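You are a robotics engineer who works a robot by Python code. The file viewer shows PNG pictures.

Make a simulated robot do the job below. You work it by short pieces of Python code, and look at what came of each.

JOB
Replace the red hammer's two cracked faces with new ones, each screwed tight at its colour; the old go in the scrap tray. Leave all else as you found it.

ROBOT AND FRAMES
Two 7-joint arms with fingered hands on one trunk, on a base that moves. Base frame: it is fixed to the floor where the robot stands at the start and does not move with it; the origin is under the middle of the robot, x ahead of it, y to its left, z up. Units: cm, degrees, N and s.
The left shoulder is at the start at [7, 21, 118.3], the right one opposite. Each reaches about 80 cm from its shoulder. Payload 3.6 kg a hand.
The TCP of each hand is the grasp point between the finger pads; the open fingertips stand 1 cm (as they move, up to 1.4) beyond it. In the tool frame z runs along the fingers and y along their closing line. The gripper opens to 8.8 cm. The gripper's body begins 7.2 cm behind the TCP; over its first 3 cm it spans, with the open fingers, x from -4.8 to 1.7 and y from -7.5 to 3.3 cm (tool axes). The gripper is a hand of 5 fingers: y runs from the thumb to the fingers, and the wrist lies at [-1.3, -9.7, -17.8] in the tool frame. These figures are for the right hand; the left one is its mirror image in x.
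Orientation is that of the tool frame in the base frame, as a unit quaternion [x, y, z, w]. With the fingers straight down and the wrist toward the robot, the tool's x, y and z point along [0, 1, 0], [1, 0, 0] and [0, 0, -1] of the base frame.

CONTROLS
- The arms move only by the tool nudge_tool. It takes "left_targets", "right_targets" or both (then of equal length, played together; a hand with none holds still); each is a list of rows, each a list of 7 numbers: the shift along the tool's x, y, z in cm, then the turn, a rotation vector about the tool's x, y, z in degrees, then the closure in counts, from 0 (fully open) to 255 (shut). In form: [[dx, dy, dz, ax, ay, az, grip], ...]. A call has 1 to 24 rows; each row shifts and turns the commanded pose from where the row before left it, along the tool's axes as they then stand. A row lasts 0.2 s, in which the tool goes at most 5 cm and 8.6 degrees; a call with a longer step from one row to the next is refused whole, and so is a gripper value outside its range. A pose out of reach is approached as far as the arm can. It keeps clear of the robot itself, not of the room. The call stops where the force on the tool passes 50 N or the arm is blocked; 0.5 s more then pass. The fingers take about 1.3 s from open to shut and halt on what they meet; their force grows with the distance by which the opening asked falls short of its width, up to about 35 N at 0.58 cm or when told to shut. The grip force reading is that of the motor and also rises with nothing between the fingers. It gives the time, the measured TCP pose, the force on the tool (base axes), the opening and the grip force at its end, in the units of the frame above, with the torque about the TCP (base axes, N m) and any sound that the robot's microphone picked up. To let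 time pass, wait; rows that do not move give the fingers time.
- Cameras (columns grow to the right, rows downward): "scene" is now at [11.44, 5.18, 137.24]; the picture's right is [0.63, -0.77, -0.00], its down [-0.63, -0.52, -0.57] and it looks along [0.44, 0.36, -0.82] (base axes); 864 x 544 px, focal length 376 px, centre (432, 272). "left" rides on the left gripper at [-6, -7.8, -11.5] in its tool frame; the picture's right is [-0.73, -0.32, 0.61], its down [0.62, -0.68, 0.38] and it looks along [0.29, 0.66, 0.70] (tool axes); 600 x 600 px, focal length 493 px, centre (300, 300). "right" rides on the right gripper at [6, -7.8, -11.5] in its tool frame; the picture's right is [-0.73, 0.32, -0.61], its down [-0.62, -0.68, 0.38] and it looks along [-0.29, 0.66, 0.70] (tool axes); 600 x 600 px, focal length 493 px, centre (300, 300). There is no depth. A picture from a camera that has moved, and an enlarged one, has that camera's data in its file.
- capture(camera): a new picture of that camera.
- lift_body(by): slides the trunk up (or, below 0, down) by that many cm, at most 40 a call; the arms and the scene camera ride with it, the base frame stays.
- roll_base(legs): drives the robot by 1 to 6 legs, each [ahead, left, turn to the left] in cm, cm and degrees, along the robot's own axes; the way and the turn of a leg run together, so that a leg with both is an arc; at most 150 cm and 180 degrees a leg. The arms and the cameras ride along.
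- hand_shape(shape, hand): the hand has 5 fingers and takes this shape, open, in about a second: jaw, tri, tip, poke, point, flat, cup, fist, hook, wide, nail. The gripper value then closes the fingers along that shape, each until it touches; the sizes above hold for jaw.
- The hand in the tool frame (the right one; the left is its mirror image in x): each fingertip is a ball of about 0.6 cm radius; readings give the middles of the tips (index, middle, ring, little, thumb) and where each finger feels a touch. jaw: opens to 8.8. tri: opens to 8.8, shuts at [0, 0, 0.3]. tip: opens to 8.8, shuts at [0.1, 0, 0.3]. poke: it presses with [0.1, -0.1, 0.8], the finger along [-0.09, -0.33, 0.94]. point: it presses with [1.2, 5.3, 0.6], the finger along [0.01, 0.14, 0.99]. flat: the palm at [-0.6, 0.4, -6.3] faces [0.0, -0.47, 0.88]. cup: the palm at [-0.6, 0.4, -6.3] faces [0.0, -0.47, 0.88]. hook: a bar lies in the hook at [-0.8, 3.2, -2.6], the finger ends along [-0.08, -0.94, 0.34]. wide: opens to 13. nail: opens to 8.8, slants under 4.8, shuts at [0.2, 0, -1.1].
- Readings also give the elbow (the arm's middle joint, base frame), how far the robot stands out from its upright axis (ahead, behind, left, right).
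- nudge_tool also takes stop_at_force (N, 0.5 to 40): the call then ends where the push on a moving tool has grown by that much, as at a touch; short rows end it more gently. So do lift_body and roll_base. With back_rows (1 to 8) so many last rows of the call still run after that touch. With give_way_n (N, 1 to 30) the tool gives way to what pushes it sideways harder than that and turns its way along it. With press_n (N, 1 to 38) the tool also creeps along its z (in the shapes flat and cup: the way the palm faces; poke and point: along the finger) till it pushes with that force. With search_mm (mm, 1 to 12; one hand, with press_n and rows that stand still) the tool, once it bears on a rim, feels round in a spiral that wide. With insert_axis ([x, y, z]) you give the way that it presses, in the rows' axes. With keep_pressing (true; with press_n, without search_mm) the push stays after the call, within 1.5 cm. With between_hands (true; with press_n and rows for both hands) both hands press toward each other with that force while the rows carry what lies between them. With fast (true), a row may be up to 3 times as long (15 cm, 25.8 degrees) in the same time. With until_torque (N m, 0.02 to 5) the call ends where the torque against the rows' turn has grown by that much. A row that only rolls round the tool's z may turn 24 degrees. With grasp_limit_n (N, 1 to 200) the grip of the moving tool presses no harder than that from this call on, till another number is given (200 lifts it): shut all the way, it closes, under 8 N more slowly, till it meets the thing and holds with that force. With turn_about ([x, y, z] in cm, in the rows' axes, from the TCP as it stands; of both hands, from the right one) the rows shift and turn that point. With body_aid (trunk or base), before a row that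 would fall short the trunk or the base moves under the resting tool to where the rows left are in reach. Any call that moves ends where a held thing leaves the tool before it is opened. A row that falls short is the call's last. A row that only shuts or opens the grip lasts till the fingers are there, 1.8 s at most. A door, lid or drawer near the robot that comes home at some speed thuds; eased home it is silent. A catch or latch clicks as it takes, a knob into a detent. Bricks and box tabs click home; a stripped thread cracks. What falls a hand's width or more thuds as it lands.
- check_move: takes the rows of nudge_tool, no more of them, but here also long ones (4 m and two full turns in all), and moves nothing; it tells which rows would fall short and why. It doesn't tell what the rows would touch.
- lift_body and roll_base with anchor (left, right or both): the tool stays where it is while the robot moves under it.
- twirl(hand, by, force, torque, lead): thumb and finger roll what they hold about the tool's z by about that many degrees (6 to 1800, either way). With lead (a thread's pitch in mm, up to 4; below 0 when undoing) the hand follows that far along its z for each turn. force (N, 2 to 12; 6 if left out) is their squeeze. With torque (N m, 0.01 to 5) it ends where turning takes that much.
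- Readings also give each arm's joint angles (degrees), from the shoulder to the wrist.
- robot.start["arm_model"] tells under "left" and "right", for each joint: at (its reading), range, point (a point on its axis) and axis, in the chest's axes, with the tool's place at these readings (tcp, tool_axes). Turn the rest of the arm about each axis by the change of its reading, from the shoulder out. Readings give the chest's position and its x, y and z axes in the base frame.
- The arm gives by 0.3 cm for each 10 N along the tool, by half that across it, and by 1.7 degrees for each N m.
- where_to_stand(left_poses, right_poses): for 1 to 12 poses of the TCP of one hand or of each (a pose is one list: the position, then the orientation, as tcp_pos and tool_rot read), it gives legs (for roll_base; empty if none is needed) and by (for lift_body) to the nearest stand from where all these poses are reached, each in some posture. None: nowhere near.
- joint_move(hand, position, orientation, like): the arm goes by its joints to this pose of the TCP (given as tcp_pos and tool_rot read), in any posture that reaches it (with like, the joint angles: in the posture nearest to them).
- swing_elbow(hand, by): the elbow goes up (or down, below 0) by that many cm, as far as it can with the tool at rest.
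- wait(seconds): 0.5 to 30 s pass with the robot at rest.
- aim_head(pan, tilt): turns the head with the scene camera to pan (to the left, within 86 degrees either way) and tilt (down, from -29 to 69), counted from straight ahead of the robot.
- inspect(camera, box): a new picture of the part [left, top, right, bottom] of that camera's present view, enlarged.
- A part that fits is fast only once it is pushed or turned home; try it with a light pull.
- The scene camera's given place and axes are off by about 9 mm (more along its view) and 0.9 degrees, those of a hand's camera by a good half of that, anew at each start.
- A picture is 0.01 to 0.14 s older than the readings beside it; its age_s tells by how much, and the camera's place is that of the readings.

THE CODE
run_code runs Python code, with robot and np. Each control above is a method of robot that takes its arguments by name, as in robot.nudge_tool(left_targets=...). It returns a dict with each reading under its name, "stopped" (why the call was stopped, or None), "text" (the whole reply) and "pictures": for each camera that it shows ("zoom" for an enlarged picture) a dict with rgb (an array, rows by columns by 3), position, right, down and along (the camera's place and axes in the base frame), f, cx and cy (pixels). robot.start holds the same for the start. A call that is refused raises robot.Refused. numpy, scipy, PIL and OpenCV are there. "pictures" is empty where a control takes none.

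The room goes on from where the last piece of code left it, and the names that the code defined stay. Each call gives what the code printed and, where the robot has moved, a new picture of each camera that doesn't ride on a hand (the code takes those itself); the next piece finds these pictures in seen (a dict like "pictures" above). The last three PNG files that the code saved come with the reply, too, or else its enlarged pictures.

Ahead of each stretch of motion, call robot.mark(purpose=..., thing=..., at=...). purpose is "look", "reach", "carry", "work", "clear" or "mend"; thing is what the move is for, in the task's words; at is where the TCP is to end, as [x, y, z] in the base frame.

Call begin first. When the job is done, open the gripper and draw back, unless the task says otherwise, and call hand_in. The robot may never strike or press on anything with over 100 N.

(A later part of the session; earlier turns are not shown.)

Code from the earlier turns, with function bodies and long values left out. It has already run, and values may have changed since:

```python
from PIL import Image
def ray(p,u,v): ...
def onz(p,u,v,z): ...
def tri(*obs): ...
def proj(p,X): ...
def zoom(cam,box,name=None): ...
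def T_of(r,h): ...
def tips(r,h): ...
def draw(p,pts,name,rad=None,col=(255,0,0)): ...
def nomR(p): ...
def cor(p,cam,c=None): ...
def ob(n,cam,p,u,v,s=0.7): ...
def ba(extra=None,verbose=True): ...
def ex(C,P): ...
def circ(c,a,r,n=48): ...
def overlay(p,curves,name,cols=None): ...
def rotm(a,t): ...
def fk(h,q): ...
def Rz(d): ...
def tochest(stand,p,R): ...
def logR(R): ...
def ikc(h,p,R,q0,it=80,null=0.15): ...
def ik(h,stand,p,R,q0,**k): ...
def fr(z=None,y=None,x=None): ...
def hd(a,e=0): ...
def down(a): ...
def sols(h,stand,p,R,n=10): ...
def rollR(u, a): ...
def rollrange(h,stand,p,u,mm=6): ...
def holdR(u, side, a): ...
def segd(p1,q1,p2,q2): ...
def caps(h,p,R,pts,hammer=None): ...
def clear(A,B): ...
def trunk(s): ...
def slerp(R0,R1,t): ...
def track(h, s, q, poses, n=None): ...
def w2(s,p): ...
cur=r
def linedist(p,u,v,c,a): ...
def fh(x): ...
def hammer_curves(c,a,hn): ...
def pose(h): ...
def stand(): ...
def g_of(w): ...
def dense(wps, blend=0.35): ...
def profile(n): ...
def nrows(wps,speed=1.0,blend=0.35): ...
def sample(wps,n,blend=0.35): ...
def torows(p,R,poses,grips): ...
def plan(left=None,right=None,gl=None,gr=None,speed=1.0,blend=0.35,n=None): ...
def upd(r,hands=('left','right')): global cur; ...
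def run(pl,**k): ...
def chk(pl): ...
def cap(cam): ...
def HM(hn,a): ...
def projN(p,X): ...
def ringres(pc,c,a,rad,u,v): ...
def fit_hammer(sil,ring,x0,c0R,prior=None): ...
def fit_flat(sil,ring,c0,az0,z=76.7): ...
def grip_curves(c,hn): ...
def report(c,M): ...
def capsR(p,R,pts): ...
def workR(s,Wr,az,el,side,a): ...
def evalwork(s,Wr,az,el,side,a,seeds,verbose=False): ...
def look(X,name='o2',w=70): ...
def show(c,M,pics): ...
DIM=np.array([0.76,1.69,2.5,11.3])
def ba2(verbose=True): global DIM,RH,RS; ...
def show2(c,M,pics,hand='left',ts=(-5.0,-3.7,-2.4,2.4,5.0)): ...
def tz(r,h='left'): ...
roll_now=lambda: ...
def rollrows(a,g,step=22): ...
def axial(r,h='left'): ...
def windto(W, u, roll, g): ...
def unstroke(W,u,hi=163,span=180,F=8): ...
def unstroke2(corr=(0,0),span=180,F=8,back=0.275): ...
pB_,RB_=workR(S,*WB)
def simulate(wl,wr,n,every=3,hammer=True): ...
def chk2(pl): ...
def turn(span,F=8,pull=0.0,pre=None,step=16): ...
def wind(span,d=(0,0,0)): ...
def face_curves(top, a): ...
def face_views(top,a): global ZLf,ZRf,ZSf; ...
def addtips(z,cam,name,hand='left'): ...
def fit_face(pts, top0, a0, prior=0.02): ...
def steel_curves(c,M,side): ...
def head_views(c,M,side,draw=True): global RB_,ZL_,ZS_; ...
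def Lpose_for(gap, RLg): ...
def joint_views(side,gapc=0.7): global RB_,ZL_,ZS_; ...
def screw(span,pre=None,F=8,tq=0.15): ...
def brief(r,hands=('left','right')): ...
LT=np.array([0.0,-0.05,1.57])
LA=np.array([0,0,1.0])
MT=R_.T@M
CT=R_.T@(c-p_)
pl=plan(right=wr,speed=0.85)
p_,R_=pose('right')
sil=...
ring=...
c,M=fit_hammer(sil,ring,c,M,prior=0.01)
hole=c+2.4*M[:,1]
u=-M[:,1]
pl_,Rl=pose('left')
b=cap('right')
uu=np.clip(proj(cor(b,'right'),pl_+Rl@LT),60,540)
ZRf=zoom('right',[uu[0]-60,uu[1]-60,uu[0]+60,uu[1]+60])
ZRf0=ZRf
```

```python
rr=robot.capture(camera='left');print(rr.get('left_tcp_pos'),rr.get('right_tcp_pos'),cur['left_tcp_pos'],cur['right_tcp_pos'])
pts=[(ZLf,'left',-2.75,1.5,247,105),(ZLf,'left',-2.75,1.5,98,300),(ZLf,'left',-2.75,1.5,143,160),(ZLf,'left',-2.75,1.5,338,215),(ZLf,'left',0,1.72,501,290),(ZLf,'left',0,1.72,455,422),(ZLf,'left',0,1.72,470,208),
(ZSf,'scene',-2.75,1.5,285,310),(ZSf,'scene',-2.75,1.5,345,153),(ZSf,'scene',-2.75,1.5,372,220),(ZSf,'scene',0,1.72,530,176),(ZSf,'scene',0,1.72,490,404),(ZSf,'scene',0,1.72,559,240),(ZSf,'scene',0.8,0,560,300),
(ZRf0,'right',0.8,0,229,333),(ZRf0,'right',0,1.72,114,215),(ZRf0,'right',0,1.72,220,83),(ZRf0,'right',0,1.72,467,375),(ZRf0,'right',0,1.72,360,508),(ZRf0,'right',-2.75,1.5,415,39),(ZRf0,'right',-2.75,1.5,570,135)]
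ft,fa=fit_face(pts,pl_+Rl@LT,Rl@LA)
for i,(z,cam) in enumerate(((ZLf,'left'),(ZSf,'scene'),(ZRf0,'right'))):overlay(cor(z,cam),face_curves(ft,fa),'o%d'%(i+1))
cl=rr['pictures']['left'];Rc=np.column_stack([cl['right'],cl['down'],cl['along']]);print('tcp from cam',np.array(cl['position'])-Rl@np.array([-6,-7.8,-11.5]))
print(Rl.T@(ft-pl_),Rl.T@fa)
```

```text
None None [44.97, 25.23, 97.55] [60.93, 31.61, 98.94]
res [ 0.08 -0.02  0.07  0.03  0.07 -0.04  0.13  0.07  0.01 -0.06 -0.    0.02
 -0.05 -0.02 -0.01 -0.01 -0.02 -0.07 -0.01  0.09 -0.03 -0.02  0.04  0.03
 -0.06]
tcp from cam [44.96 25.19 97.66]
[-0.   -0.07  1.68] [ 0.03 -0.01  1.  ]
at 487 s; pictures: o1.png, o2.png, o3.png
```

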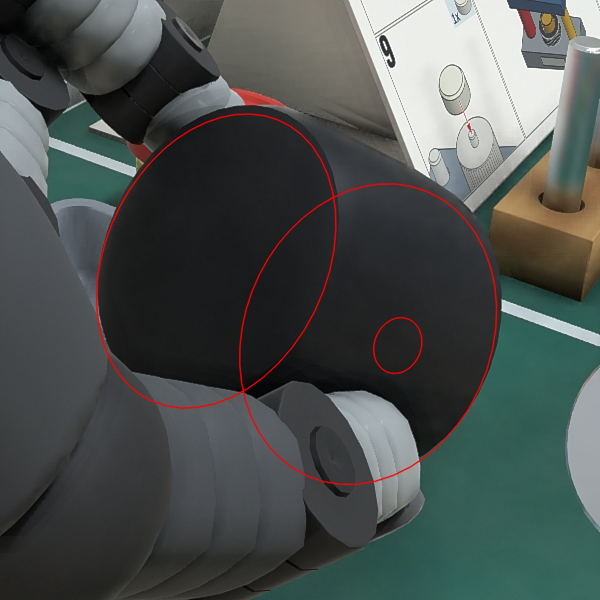

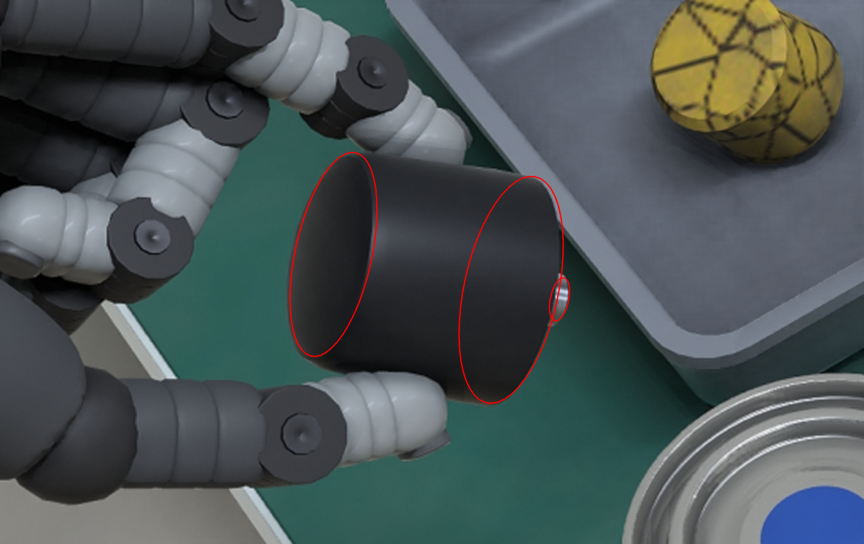

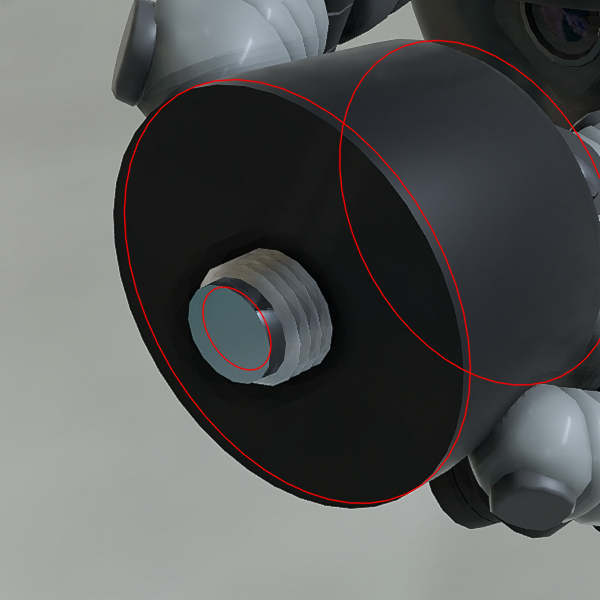

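```python
pl_true=np.array([44.96,25.2,97.68]);LT=Rl.T@(ft-pl_true);print(LT)
LT=np.array([LT[0],LT[1],LT[2]]);LA=np.array([0,0,1.0])
Rref=rollR(u,0);print('roll now',roll_now())
cur=dict(cur);cur['left_tcp_pos']=pl_true.tolist()
for a0 in (-65,):
    RLg=rollR(u,a0);pg=Lpose_for(0.6,RLg);print(pg)
    pl=plan(left=[(pg-2*u,RLg),(pg,RLg)],gl=255,speed=0.4)
    for span in (170,185,200):
        rows=pl['left_targets']+[[0,0,1.0,0,0,0,255]]+rollrows(span,255,24)
        print(span,len(rows),robot.check_move(left_targets=rows[:24])['text'].split('\n')[0])
```

```text
[ 0.11 -0.08  1.76]
roll now -63.10621154168089
[49.95 23.77 94.34]
170 16 every row is in reach
185 17 every row is in reach
200 18 every row is in reach
at 487 s; pictures: scene
```

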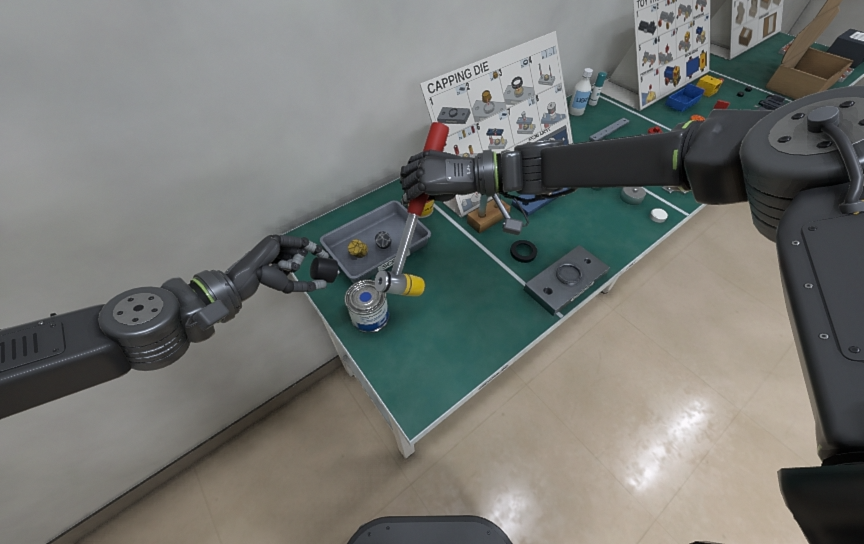

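```python
p_,R_=pose('right');MT=R_.T@M;CT=R_.T@(c-p_)
robot.mark(purpose='carry',thing='new black face',at=pg.round(1).tolist())
r=run(pl)
joint_views(1)
pl_,Rl=pose('left');print('hole in left tool',Rl.T@(hole-pl_),Rl.T@u,roll_now())
pw=hole-1.8*u
simulate([(pw,rollR(u,a)) for a in (-20,30,80,135)],None,21,2)
```

```text
t 488.6 stopped None
  left [49.82, 23.88, 94.16] F [-0.6, 0.9, 0.7] T [0.0, 0.0, 0.01] gap 2.54 ff 8.2 q [52, 65, -86, 128, 156, 28, -41]
  > left_touch: [[0.0, 1.54, 0.39], -, -, -, [0.01, -1.84, 0.29]]
  > right_touch: [[0.78, 1.09, -2.51], -, -, [-4.09, 1.14, -5.29], [0.17, -1.31, -2.84]]
hole in left tool [-0.13 -0.06  3.17] [0. 0. 1.] -64.91332060237313
0 L [50. 24. 94.] 18 0.0 camL [ 40.  15. 102.] | R [54. 23. 91.] 15 0.0 g [ 0.5 -0.6  0.7] clear -4.0 ('fing', 'head')
2 L [50. 24. 94.] 24 0.0 camL [39. 16. 99.] | R [54. 23. 91.] 15 0.0 g [ 0.5 -0.6  0.7] clear -4.6 ('fing', 'head')
4 L [51. 24. 94.] 33 0.0 camL [37. 17. 96.] | R [54. 23. 91.] 15 0.0 g [ 0.5 -0.6  0.7] clear -5.1 ('fing', 'head')
6 L [51. 24. 93.] 40 0.0 camL [36. 20. 94.] | R [54. 23. 91.] 15 0.0 g [ 0.5 -0.6  0.7] clear -5.3 ('fing', 'head')
8 L [51. 24. 93.] 37 0.0 camL [36. 23. 93.] | R [54. 23. 91.] 15 0.0 g [ 0.5 -0.6  0.7] clear -5.3 ('fing', 'head')
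10 L [51. 24. 93.] 26 0.0 camL [36. 26. 92.] | R [54. 23. 91.] 15 0.0 g [ 0.5 -0.6  0.7] clear -5.3 ('fing', 'head')
12 L [51. 24. 93.] 18 0.0 camL [37. 30. 93.] | R [54. 23. 91.] 15 0.0 g [ 0.5 -0.6  0.7] clear -5.3 ('fing', 'head')
14 L [51. 24. 93.] 14 0.0 camL [39. 32. 95.] | R [54. 23. 91.] 15 0.0 g [ 0.5 -0.6  0.7] clear -5.3 ('fing', 'head')
16 L [51. 24. 93.] 14 0.0 camL [41. 34. 97.] | R [54. 23. 91.] 15 0.0 g [ 0.5 -0.6  0.7] clear -5.3 ('fing', 'head')
18 L [51. 24. 93.] 15 0.0 camL [ 43.  35. 100.] | R [54. 23. 91.] 15 0.0 g [ 0.5 -0.6  0.7] clear -5.3 ('fing', 'head')
20 L [51. 24. 93.] 16 0.0 camL [ 44.  34. 101.] | R [54. 23. 91.] 15 0.0 g [ 0.5 -0.6  0.7] clear -5.3 ('fing', 'head')
at 489 s; pictures: scene, o1.png, o2.png, o3.png
```

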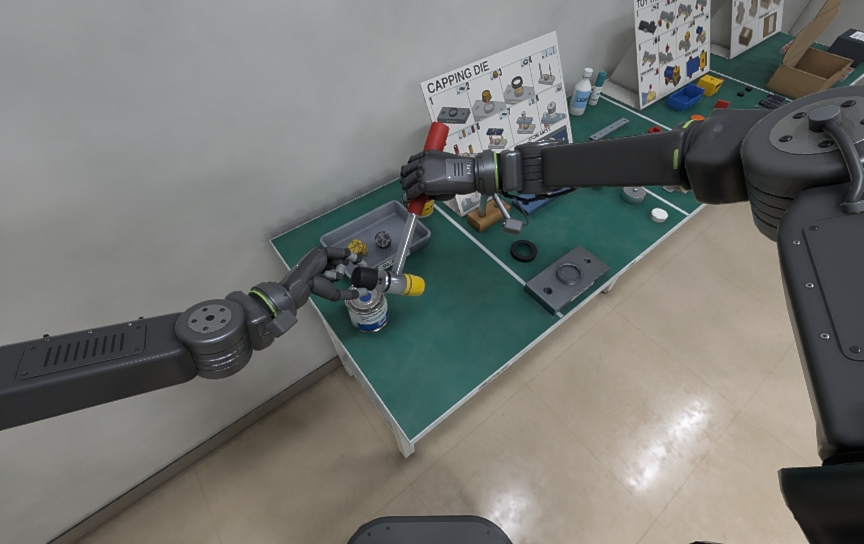

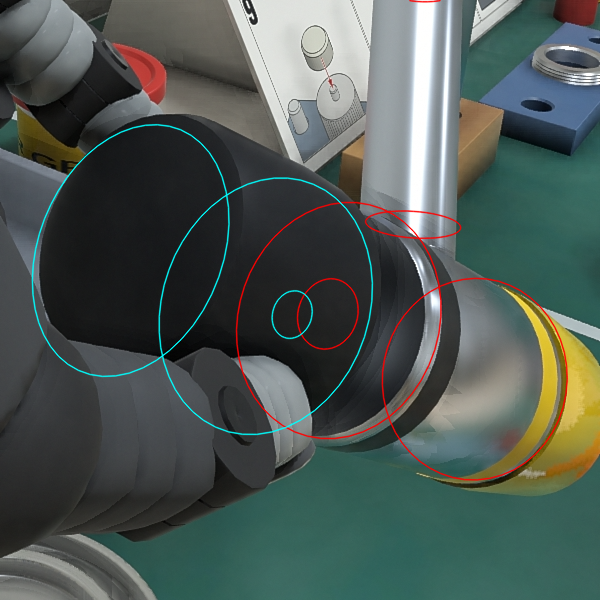

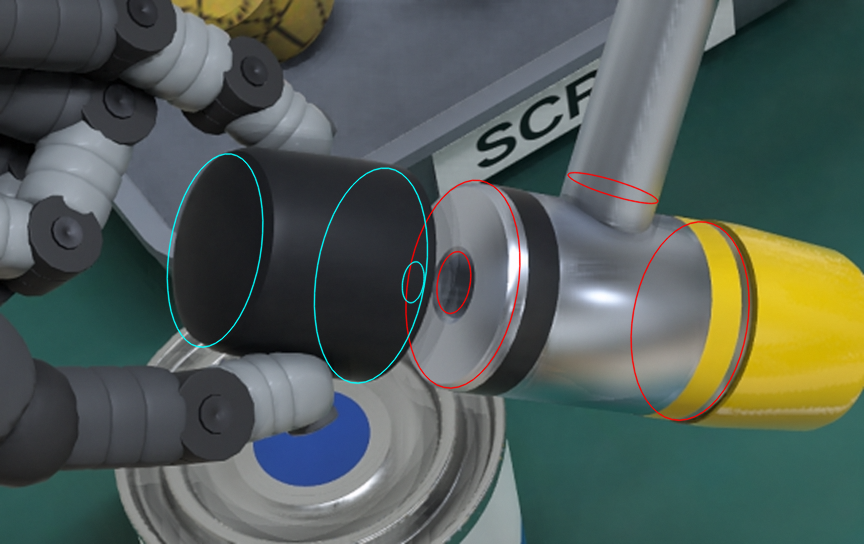

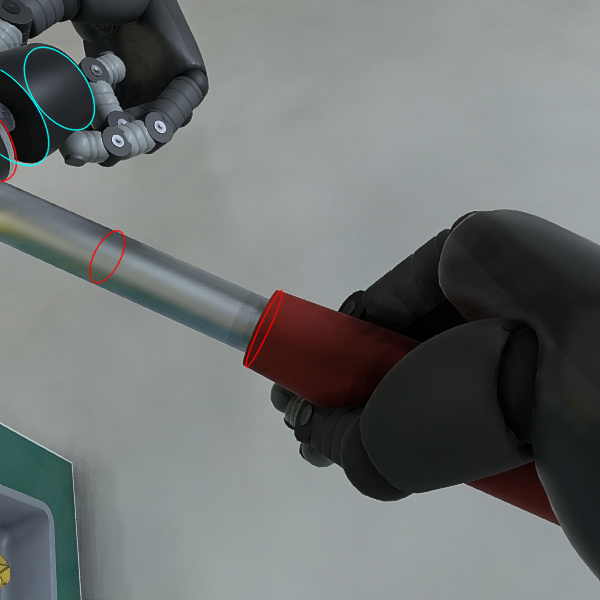

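```python
ZR2=zoom('right',[0,40,150,190]);Image.fromarray(np.clip(ZR2['rgb'].astype(float)*1.8,0,255).astype(np.uint8)).save('o3.png')
Image.fromarray((255*(ZL_['rgb']/255.)**0.6).astype(np.uint8)).save('o1.png')
Image.fromarray((255*(ZS_['rgb']/255.)**0.7).astype(np.uint8)).save('o2.png')
```

```text
at 489 s; pictures: o3.png, o1.png, o2.png
```

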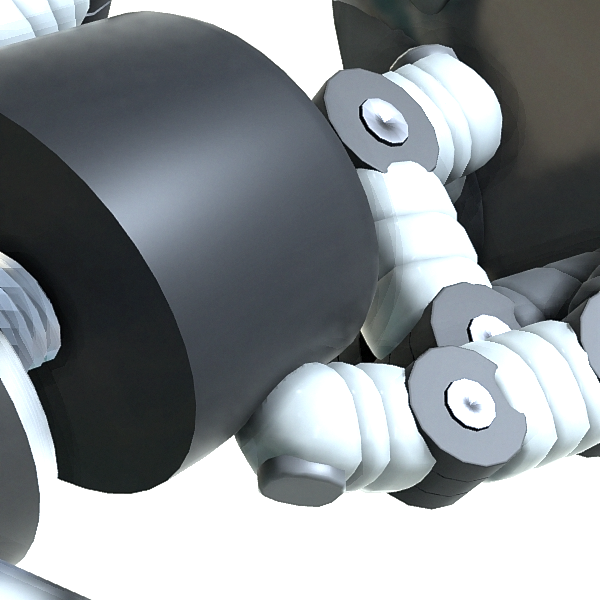

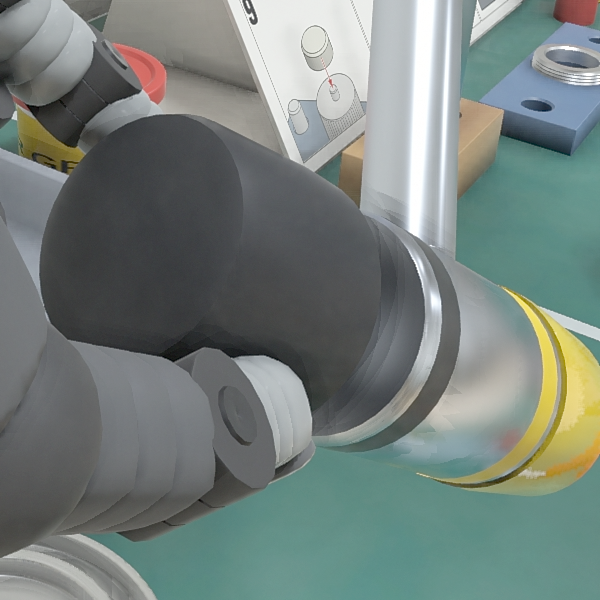

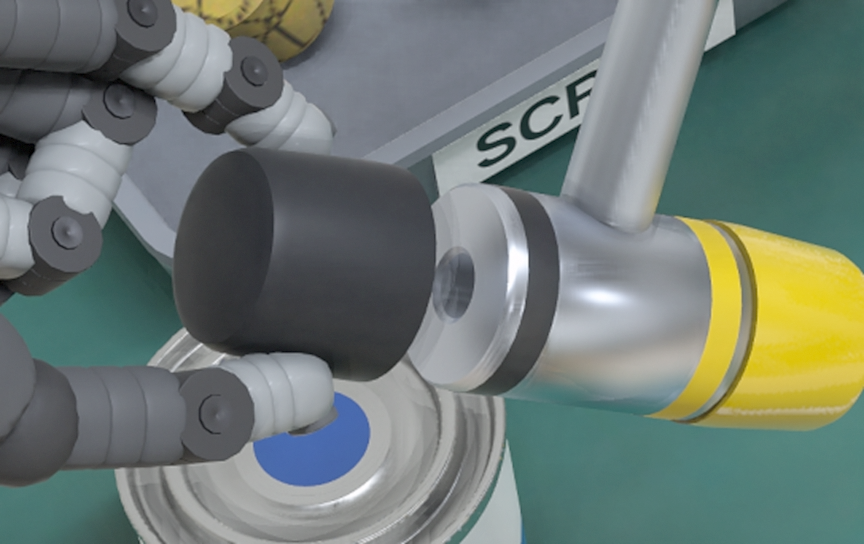

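```python
pts=[(ZL_,'left',-2.75,1.53,*q) for q in((170,114),(40,270),(243,210),(80,162))]+[(ZL_,'left',0,1.72,*q) for q in((381,275),(362,215),(345,380))]+\
[(ZS_,'scene',-2.75,1.53,*q) for q in((174,270),(245,148),(273,215))]+[(ZS_,'scene',0,1.72,*q) for q in((395,166),(435,250),(365,380))]+\
[(ZR2,'right',0,1.72,*q) for q in((0,112),(130,240),(196,400),(130,493))]+[(ZR2,'right',-2.75,1.53,*q) for q in((145,12),(320,108),(378,260))]
ft,fa=fit_face(pts,pl_+Rl@LT,Rl@LA)
sil=[(ZL_,'left','s',*q) for q in((373,10),(361,205),(463,10),(455,250))]+[(ZL_,'left','h',*q) for q in((500,285),(420,473),(440,250),(350,452))]+\
[(ZS_,'scene','s',*q) for q in((610,10),(562,192),(715,10),(650,228))]+[(ZS_,'scene','h',*q) for q in((530,193),(680,216),(490,395),(645,413))]+\
[(RB_,'right','s',*q) for q in((10,186),(265,300),(10,247),(243,348))]
ring=[(ZS_,'scene','h',2.4,0,454,284),(ZL_,'left','h',2.4,1.55,424,305),(ZL_,'left','h',2.4,1.55,340,430),(ZS_,'scene','h',2.4,1.55,508,260),(ZR2,'right','h',2.4,1.55,58,470),(ZR2,'right','h',2.4,1.55,20,360),(ZS_,'scene','h',-2.4,1.68,753,300),(RB_,'right','s',DIM[3],1.1,277,292),(RB_,'right','s',DIM[3],1.1,244,364)]
c,M=fit_hammer(sil,ring,c,M,prior=0.01);hole=c+2.4*M[:,1];u=-M[:,1]
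print('face in tool',Rl.T@(ft-pl_),Rl.T@fa,'stud tip',Rl.T@(ft+0.8*fa-pl_));print('hole in tool',Rl.T@(hole-pl_),Rl.T@u)
for i,(z,cam) in enumerate(((ZL_,'left'),(ZS_,'scene'),(ZR2,'right'))):
    A=steel_curves(c,M,1);overlay(cor(z,cam),A+face_curves(ft,fa),'o%d'%(i+1),[(255,0,0)]*len(A)+[(0,255,255)]*3)
```

```text
res [ 0.01  0.   -0.03  0.01 -0.   -0.01 -0.03 -0.03  0.04  0.   -0.   -0.
 -0.01  0.01 -0.01  0.01 -0.02  0.04 -0.01 -0.05]
res [ 0.01  0.01  0.03  0.01  0.01  0.02 -0.01 -0.01  0.08 -0.02  0.03  0.04
 -0.03  0.   -0.   -0.02 -0.02 -0.06  0.02 -0.07  0.01 -0.01 -0.01 -0.01
  0.01  0.    0.03  0.02 -0.01 -0.    0.02  0.    0.   -0.    0.    0.
  0.  ]
face in tool [-0.01 -0.07  1.81] [0.02 0.   1.  ] stud tip [ 0.01 -0.07  2.61]
hole in tool [-0.04 -0.07  3.23] [0.02 0.02 1.  ]
at 489 s; pictures: o1.png, o2.png, o3.png
```

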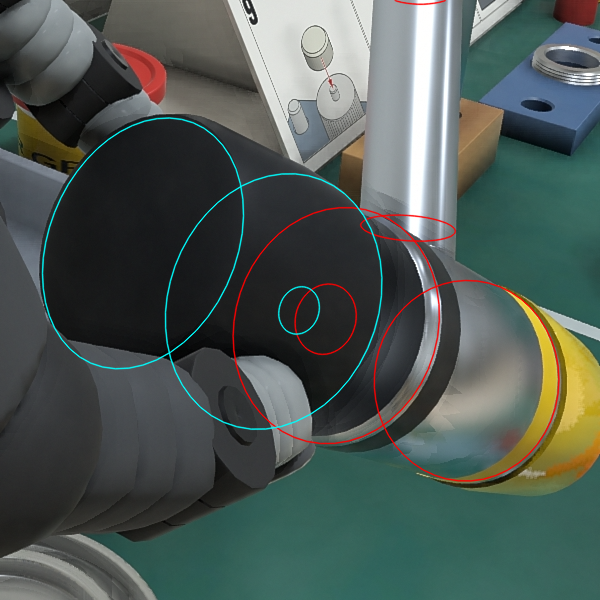

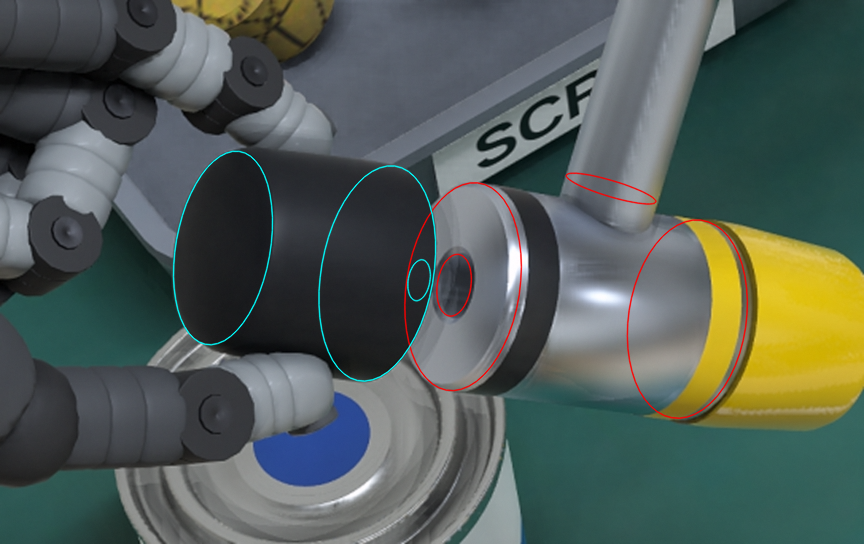

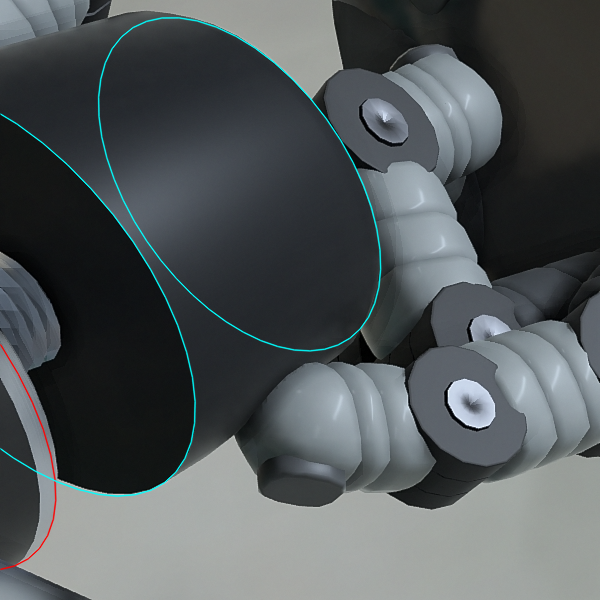

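```python
LT=Rl.T@(ft-pl_);Rref=rollR(u,0)
robot.mark(purpose='work',thing='new black face',at=(hole-1.8*u).round(1).tolist())
rows=[[-0.075,-0.025,0.2,-0.6,0.6,0,255]]+[[0,0,0.2,0,0,0,255]]*5
r=run({'left_targets':rows},stop_at_force=3)
pl_,Rl=pose('left');print('hole in tool',Rl.T@(hole-pl_),axial(r),r['left_fingertips'])
joint_views(1)
ZR2=zoom('right',[0,40,150,190]);Image.fromarray(np.clip(ZR2['rgb'].astype(float)*1.8,0,255).astype(np.uint8)).save('o3.png')
```

```text
t 490.2 stopped None
  left [50.77, 23.53, 93.56] F [-3.5, -2.1, -0.2] T [0.01, 0.01, 0.01] gap 2.54 ff 7.8 q [52, 63, -86, 128, 156, 30, -42]
  > left_touch: [[0.02, 1.57, 0.36], -, -, -, [0.02, -1.72, 0.33]]
  > right_touch: [[0.75, 1.1, -2.49], -, -, [-4.13, 1.15, -5.3], [0.16, -1.4, -2.77]]
hole in tool [0.11 0.06 2.08] [ 0.79 -3.17 -2.46] [[0.02, 1.86, 0.31], [0.71, -0.21, -4.88], [2.05, -0.42, -5.5], [3.08, -0.51, -5.87], [-0.09, -2.22, 0.31]]
at 490 s; pictures: scene, o1.png, o2.png, o3.png
```

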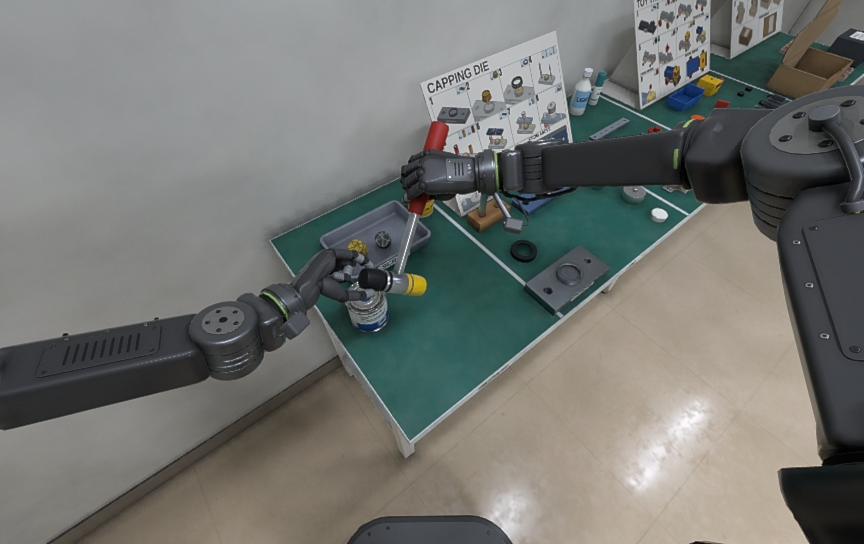

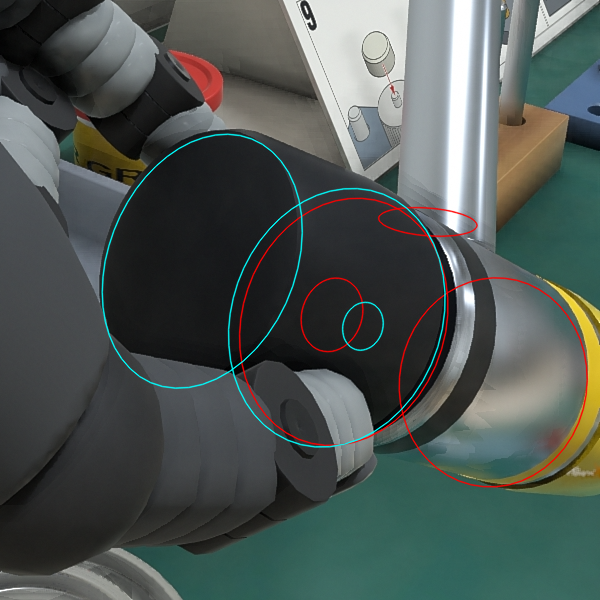

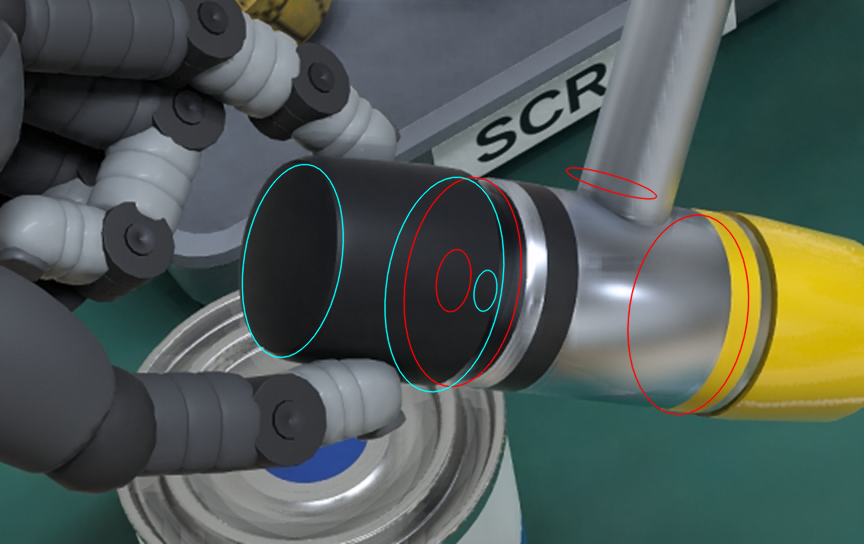

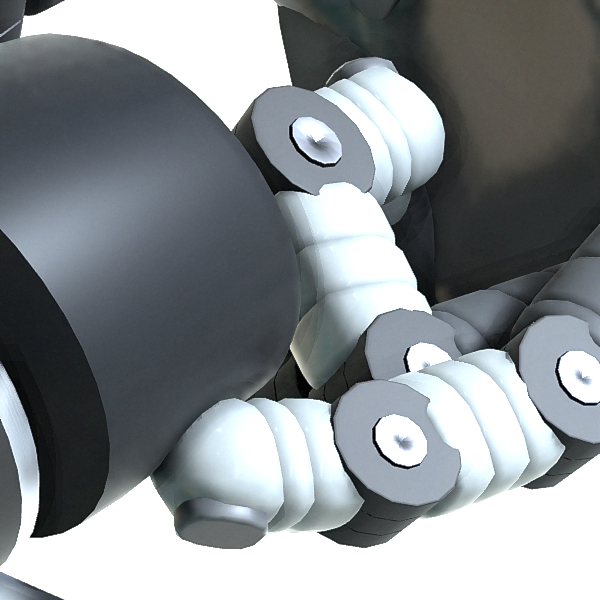

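```python
rows=[[0.02,-0.06,0,0,0,0,255],[0,0,0,0,0,0,255]]+rollrows(185,255,14)
print(len(rows))
r=run({'left_targets':rows},press_n=2,grasp_limit_n=11)
pl_,Rl=pose('left');print('hole in tool',Rl.T@(hole-pl_),axial(r),tz(r),r['left_fingertips'],roll_now())
joint_views(1)
ZR2=zoom('right',[0,40,150,190]);Image.fromarray(np.clip(ZR2['rgb'].astype(float)*1.8,0,255).astype(np.uint8)).save('o3.png')
```

```text
18
t 494.3 stopped None
  left [51.32, 23.51, 93.34] F [-1.0, -4.2, 2.1] T [-0.04, 0.0, 0.01] gap 2.67 ff 11.0 q [60, 43, -65, 96, 110, -82, -160]
  > left_touch: [[0.0, 1.79, 0.4], -, -, -, [0.11, -1.4, 0.2]]
  > right_touch: [[0.72, 0.93, -3.09], -, -, [-4.07, 1.02, -5.47], [0.05, -1.41, -3.0]]
hole in tool [-0.23  0.07  1.51] [ 3.39  2.99 -1.61] -0.038 [[0.12, 1.91, 0.28], [0.71, -0.21, -4.88], [2.05, -0.42, -5.5], [3.08, -0.51, -5.87], [0.18, -1.75, 0.3]] 120.94104105814446
at 494 s; pictures: scene, o1.png, o2.png, o3.png
```

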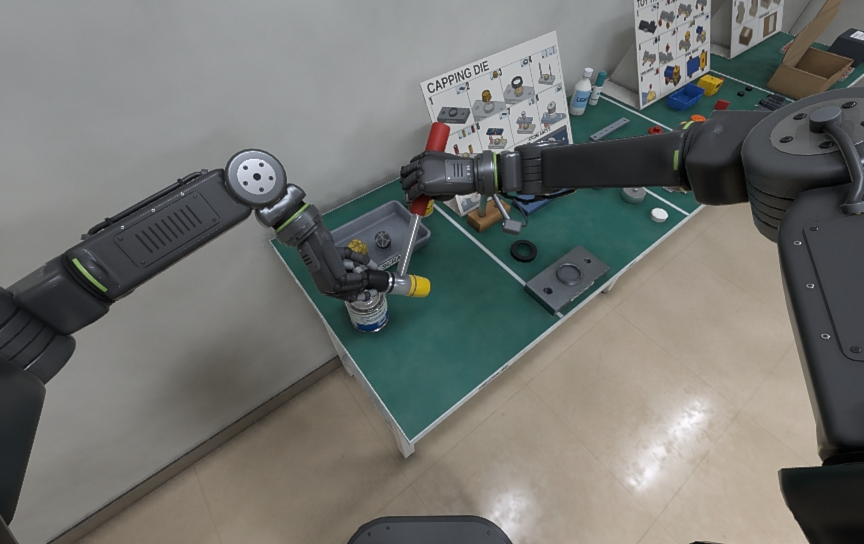

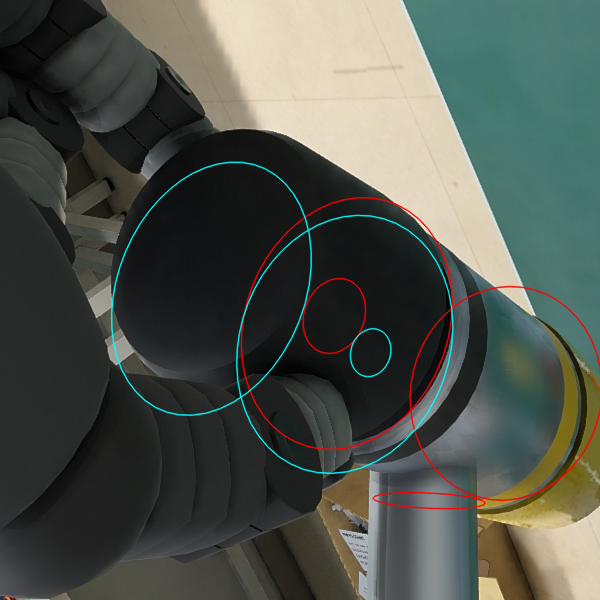

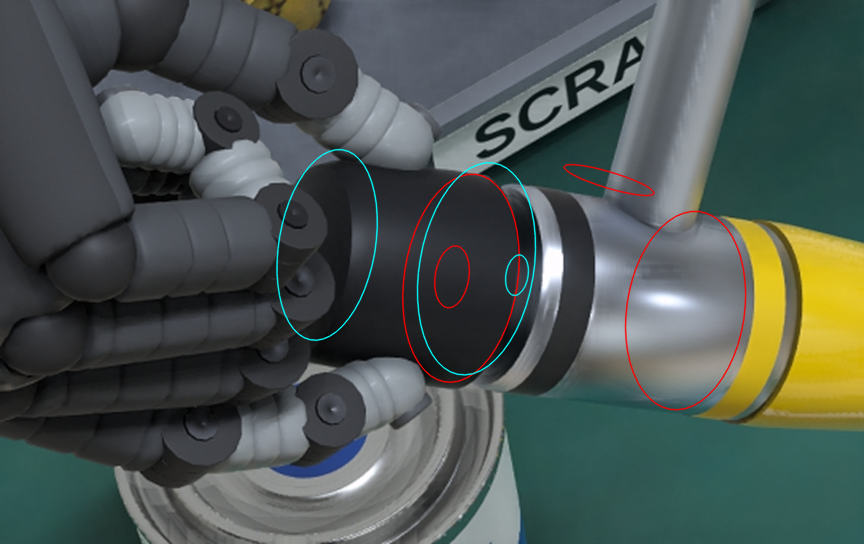

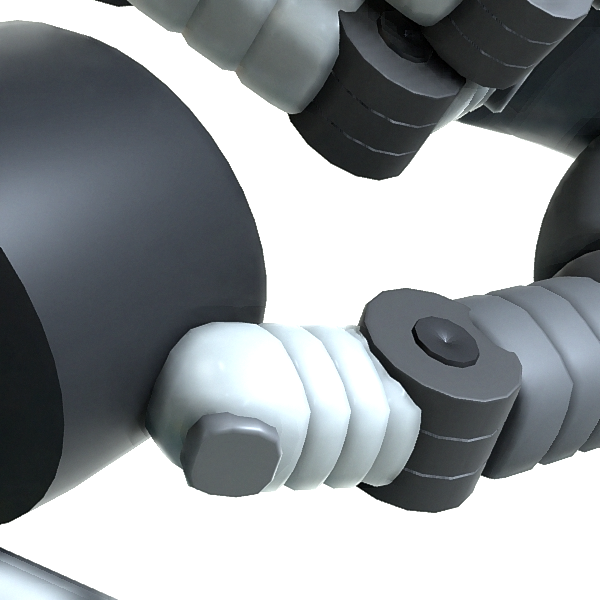

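```python
rows=[[0.05,0.06,-0.2,0,0,0,255]]*2+[[0,0,-0.2,0,0,0,255]]*3+[[0,0,0,0,0,0,255]]*3
r=run({'left_targets':rows},stop_at_force=4)
pl_,Rl=pose('left');print('hole in tool',Rl.T@(hole-pl_),axial(r),tz(r),r['left_fingertips'],roll_now(),r.get('right_mean force',r['right_force']))
joint_views(1)
ZR2=zoom('right',[0,40,150,190]);Image.fromarray(np.clip(ZR2['rgb'].astype(float)*1.8,0,255).astype(np.uint8)).save('o3.png')
```

```text
t 496.2 stopped None
  left [50.57, 23.43, 93.84] F [2.62, -2.75, 0.8] T [-0.04, -0.02, 0.05] gap 2.65 ff 10.8 q [66, 46, -73, 98, 116, -78, -162]
  > left_touch: [[-0.04, 1.64, 0.33], -, -, -, [0.1, -1.63, 0.33]]
  > right_touch: [[0.64, 1.0, -3.11], -, -, [-4.09, 0.81, -5.5], [0.13, -1.32, -2.99]]
hole in tool [-0.28 -0.11  2.4 ] [3.28 0.86 1.89] -0.06 [[-0.06, 1.75, 0.26], [0.71, -0.21, -4.88], [2.05, -0.42, -5.5], [3.08, -0.51, -5.87], [0.22, -1.99, 0.21]] 120.8686532844247 [-2.3, 2.63, -6.39]
at 496 s; pictures: scene, o1.png, o2.png, o3.png
```

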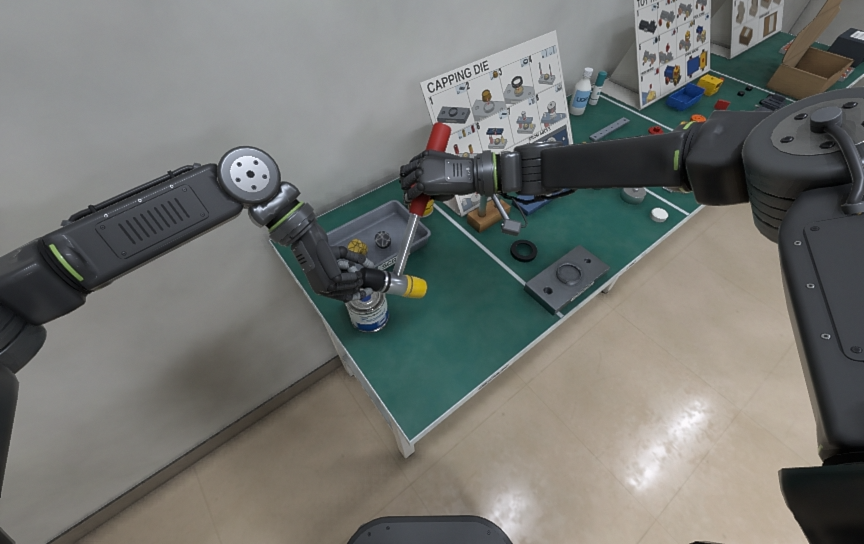

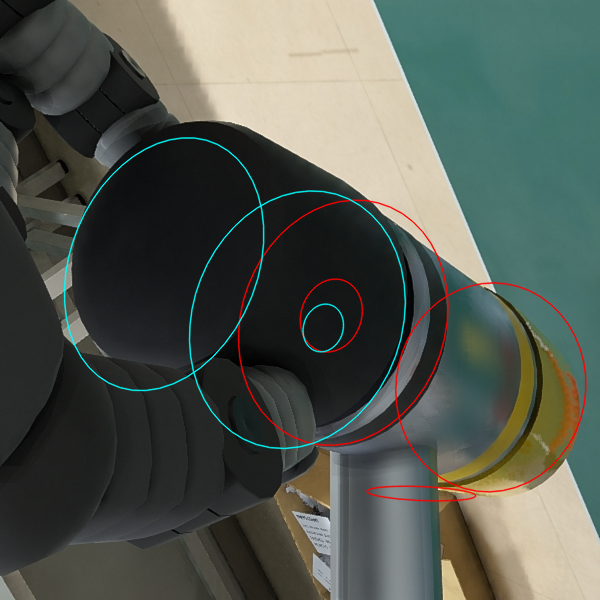

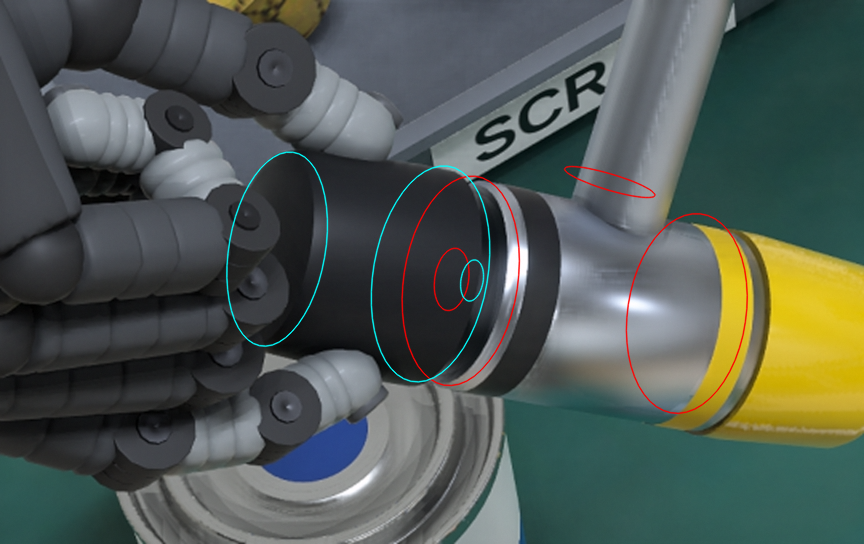

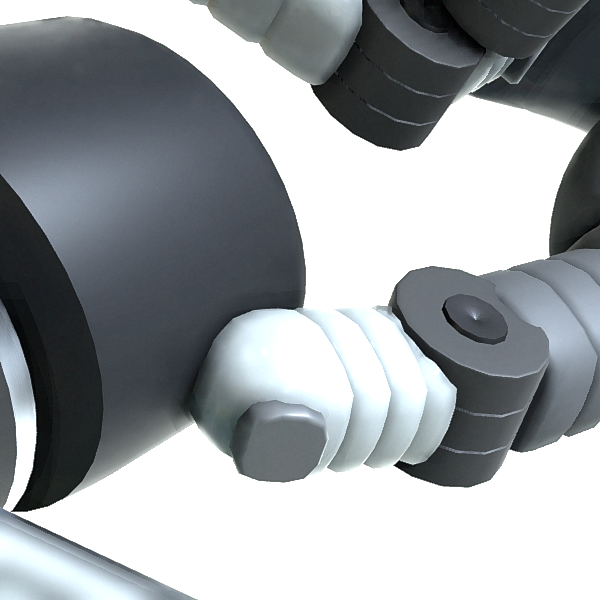

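```python
r=run({'left_targets':[[0.15,0.03,0.2,0,0,0,255],[0.15,0.03,0.15,0,0,0,255],[0,0,0,0,0,0,255],[0,0,0,0,0,0,255]]})
print(axial(r))
r=run({'left_targets':[[0,0,0,0,0,0,g_of(4.9)]]})
pl_,Rl=pose('left');print('hole in tool',Rl.T@(hole-pl_),axial(r),tz(r),r['left_fingertips'],roll_now(),r.get('right_mean force',r['right_force']))
joint_views(1)
Image.fromarray((255*(ZL_['rgb']/255.)**0.6).astype(np.uint8)).save('o1.png')
Image.fromarray((255*(ZS_['rgb']/255.)**0.7).astype(np.uint8)).save('o2.png')
```

```text
t 497.1 stopped None
  left [50.81, 23.23, 93.8] F [0.43, -2.73, 0.81] T [-0.01, 0.0, -0.06] gap 2.65 ff 11.2 q [69, 46, -78, 98, 118, -75, -163]
  > left_touch: [[-0.03, 1.65, 0.31], -, -, -, [-0.01, -1.63, 0.36]]
  > right_touch: [[0.68, 0.91, -3.09], -, -, [-4.19, 0.94, -5.5], [0.01, -1.46, -2.99]]
[2.3  1.72 0.14]
t 498.9 stopped None
  left [50.85, 23.24, 93.83] F [-0.04, -1.39, 0.08] T [-0.01, 0.02, 0.01] gap 4.79 ff 0.0 q [69, 46, -78, 98, 118, -75, -163]
  > right_touch: [[0.74, 0.91, -3.29], -, -, [-4.13, 1.0, -5.55], [0.17, -1.5, -3.33]]
hole in tool [-0.51 -0.14  2.15] [0.83 1.12 0.06] -0.016 [[0.02, 3.16, 0.24], [0.69, -0.23, -4.05], [2.06, -0.61, -4.74], [2.98, -0.73, -5.39], [0.01, -3.17, 0.2]] 121.04293284591729 [0.0, 0.91, -5.07]
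at 499 s; pictures: scene, o3.png, o1.png, o2.png
```

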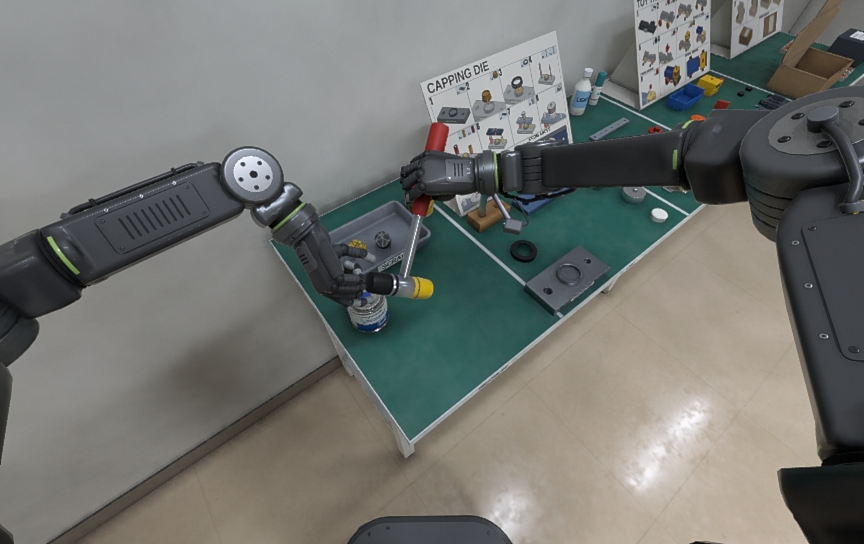

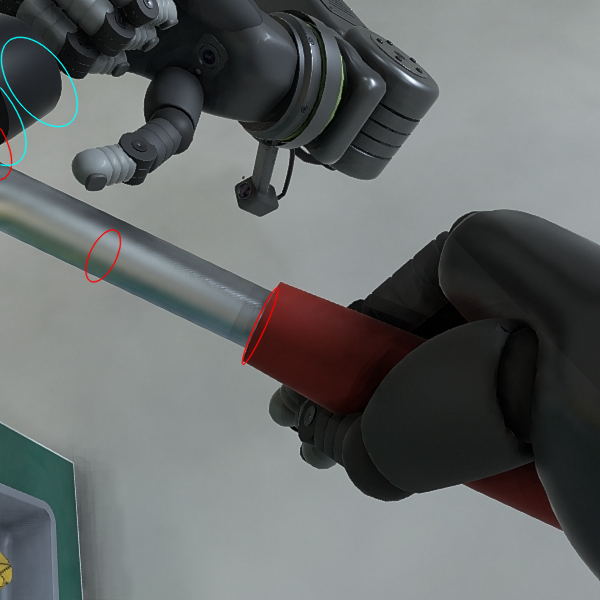

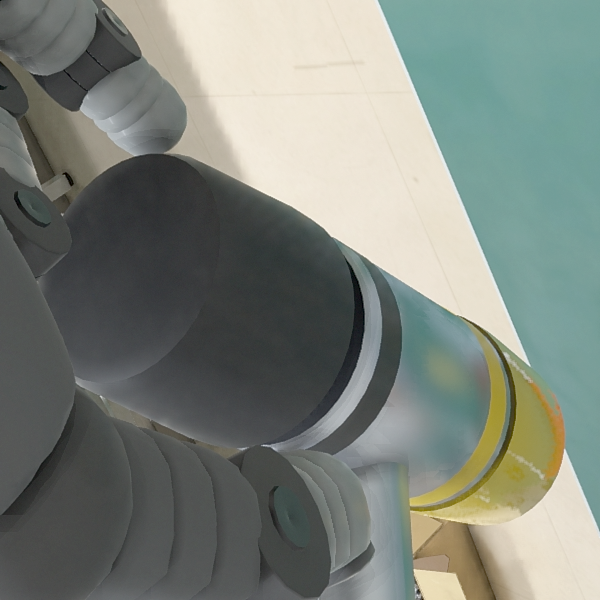

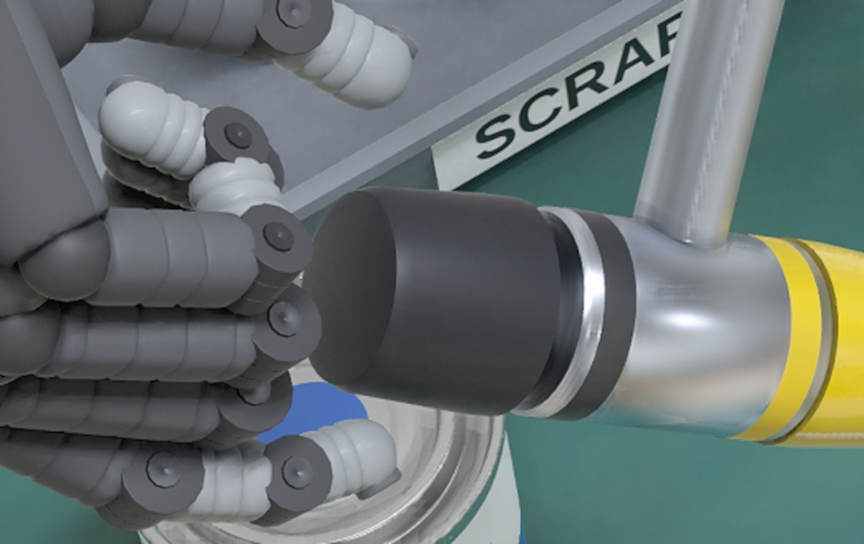

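```python
gap=0.52
sil=[(ZL_,'left','s',*q) for q in((407,465),(414,590))]+[(ZL_,'left','h',*q) for q in((372,263),(460,317))]+\
[(ZS_,'scene','s',*q) for q in((688,10),(636,212),(781,10),(727,245))]+[(ZS_,'scene','h',*q) for q in((600,212),(760,235),(560,419),(735,438))]+\
[(RB_,'right','s',*q) for q in((10,172),(270,292),(10,236),(245,343))]
ring=[(ZL_,'left','h',2.4+gap,1.72,*q) for q in((355,305),(330,235),(290,435))]+[(ZL_,'left','h',5.15+gap,1.53,*q) for q in((155,153),(220,245),(100,383),(65,215))]+[(ZL_,'left','h',-2.4,1.68,512,395)]+\
[(ZS_,'scene','h',5.15+gap,1.53,*q) for q in((365,187),(396,250),(345,388))]+[(ZS_,'scene','h',2.4+gap,1.72,*q) for q in((525,201),(559,280),(497,414))]+[(ZS_,'scene','h',-2.4,1.68,833,320),(ZS_,'scene','h',2.4,1.55,584,280),(RB_,'right','s',DIM[3],1.1,280,283),(RB_,'right','s',DIM[3],1.1,245,358)]
c,M=fit_hammer(sil,ring,c+np.array([1,-0.6,0]),M,prior=0.01);hole=c+2.4*M[:,1];u=-M[:,1];report(c,M)
print('hole in tool',Rl.T@(hole-pl_),Rl.T@u,'face mid',Rl.T@(hole-(gap+1.4)*u-pl_))
for i,(z,cam) in enumerate(((ZL_,'left'),(ZS_,'scene'),(RB_,'right'))):
    A=steel_curves(c,M,1);overlay(cor(z,cam),A+face_curves(hole-gap*u,u),'o%d'%(i+1),[(255,0,0)]*len(A)+[(0,255,255)]*3)
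```

```text
res [-0.03 -0.05  0.02  0.04 -0.08 -0.02  0.01  0.05  0.03  0.03 -0.04 -0.01
 -0.15 -0.05  0.05 -0.07 -0.03  0.03 -0.04  0.04 -0.07 -0.12  0.01 -0.05
  0.05 -0.03  0.    0.01 -0.03 -0.04 -0.05  0.02  0.03  0.06 -0.   -0.01
  0.   -0.01 -0.    0.  ]
head [55.19 21.84 91.11] in tool [13.57 -0.28  2.11] | handle [0.53 0.51 0.67] in tool [-0.92 -0.01 -0.39] | axis [-0.82  0.11  0.56] in tool [-0.04  1.    0.06]
hole in tool [0.76 0.53 2.82] [ 0.03 -0.02  1.  ] face mid [0.7  0.56 0.9 ]
at 499 s; pictures: o1.png, o2.png, o3.png
```

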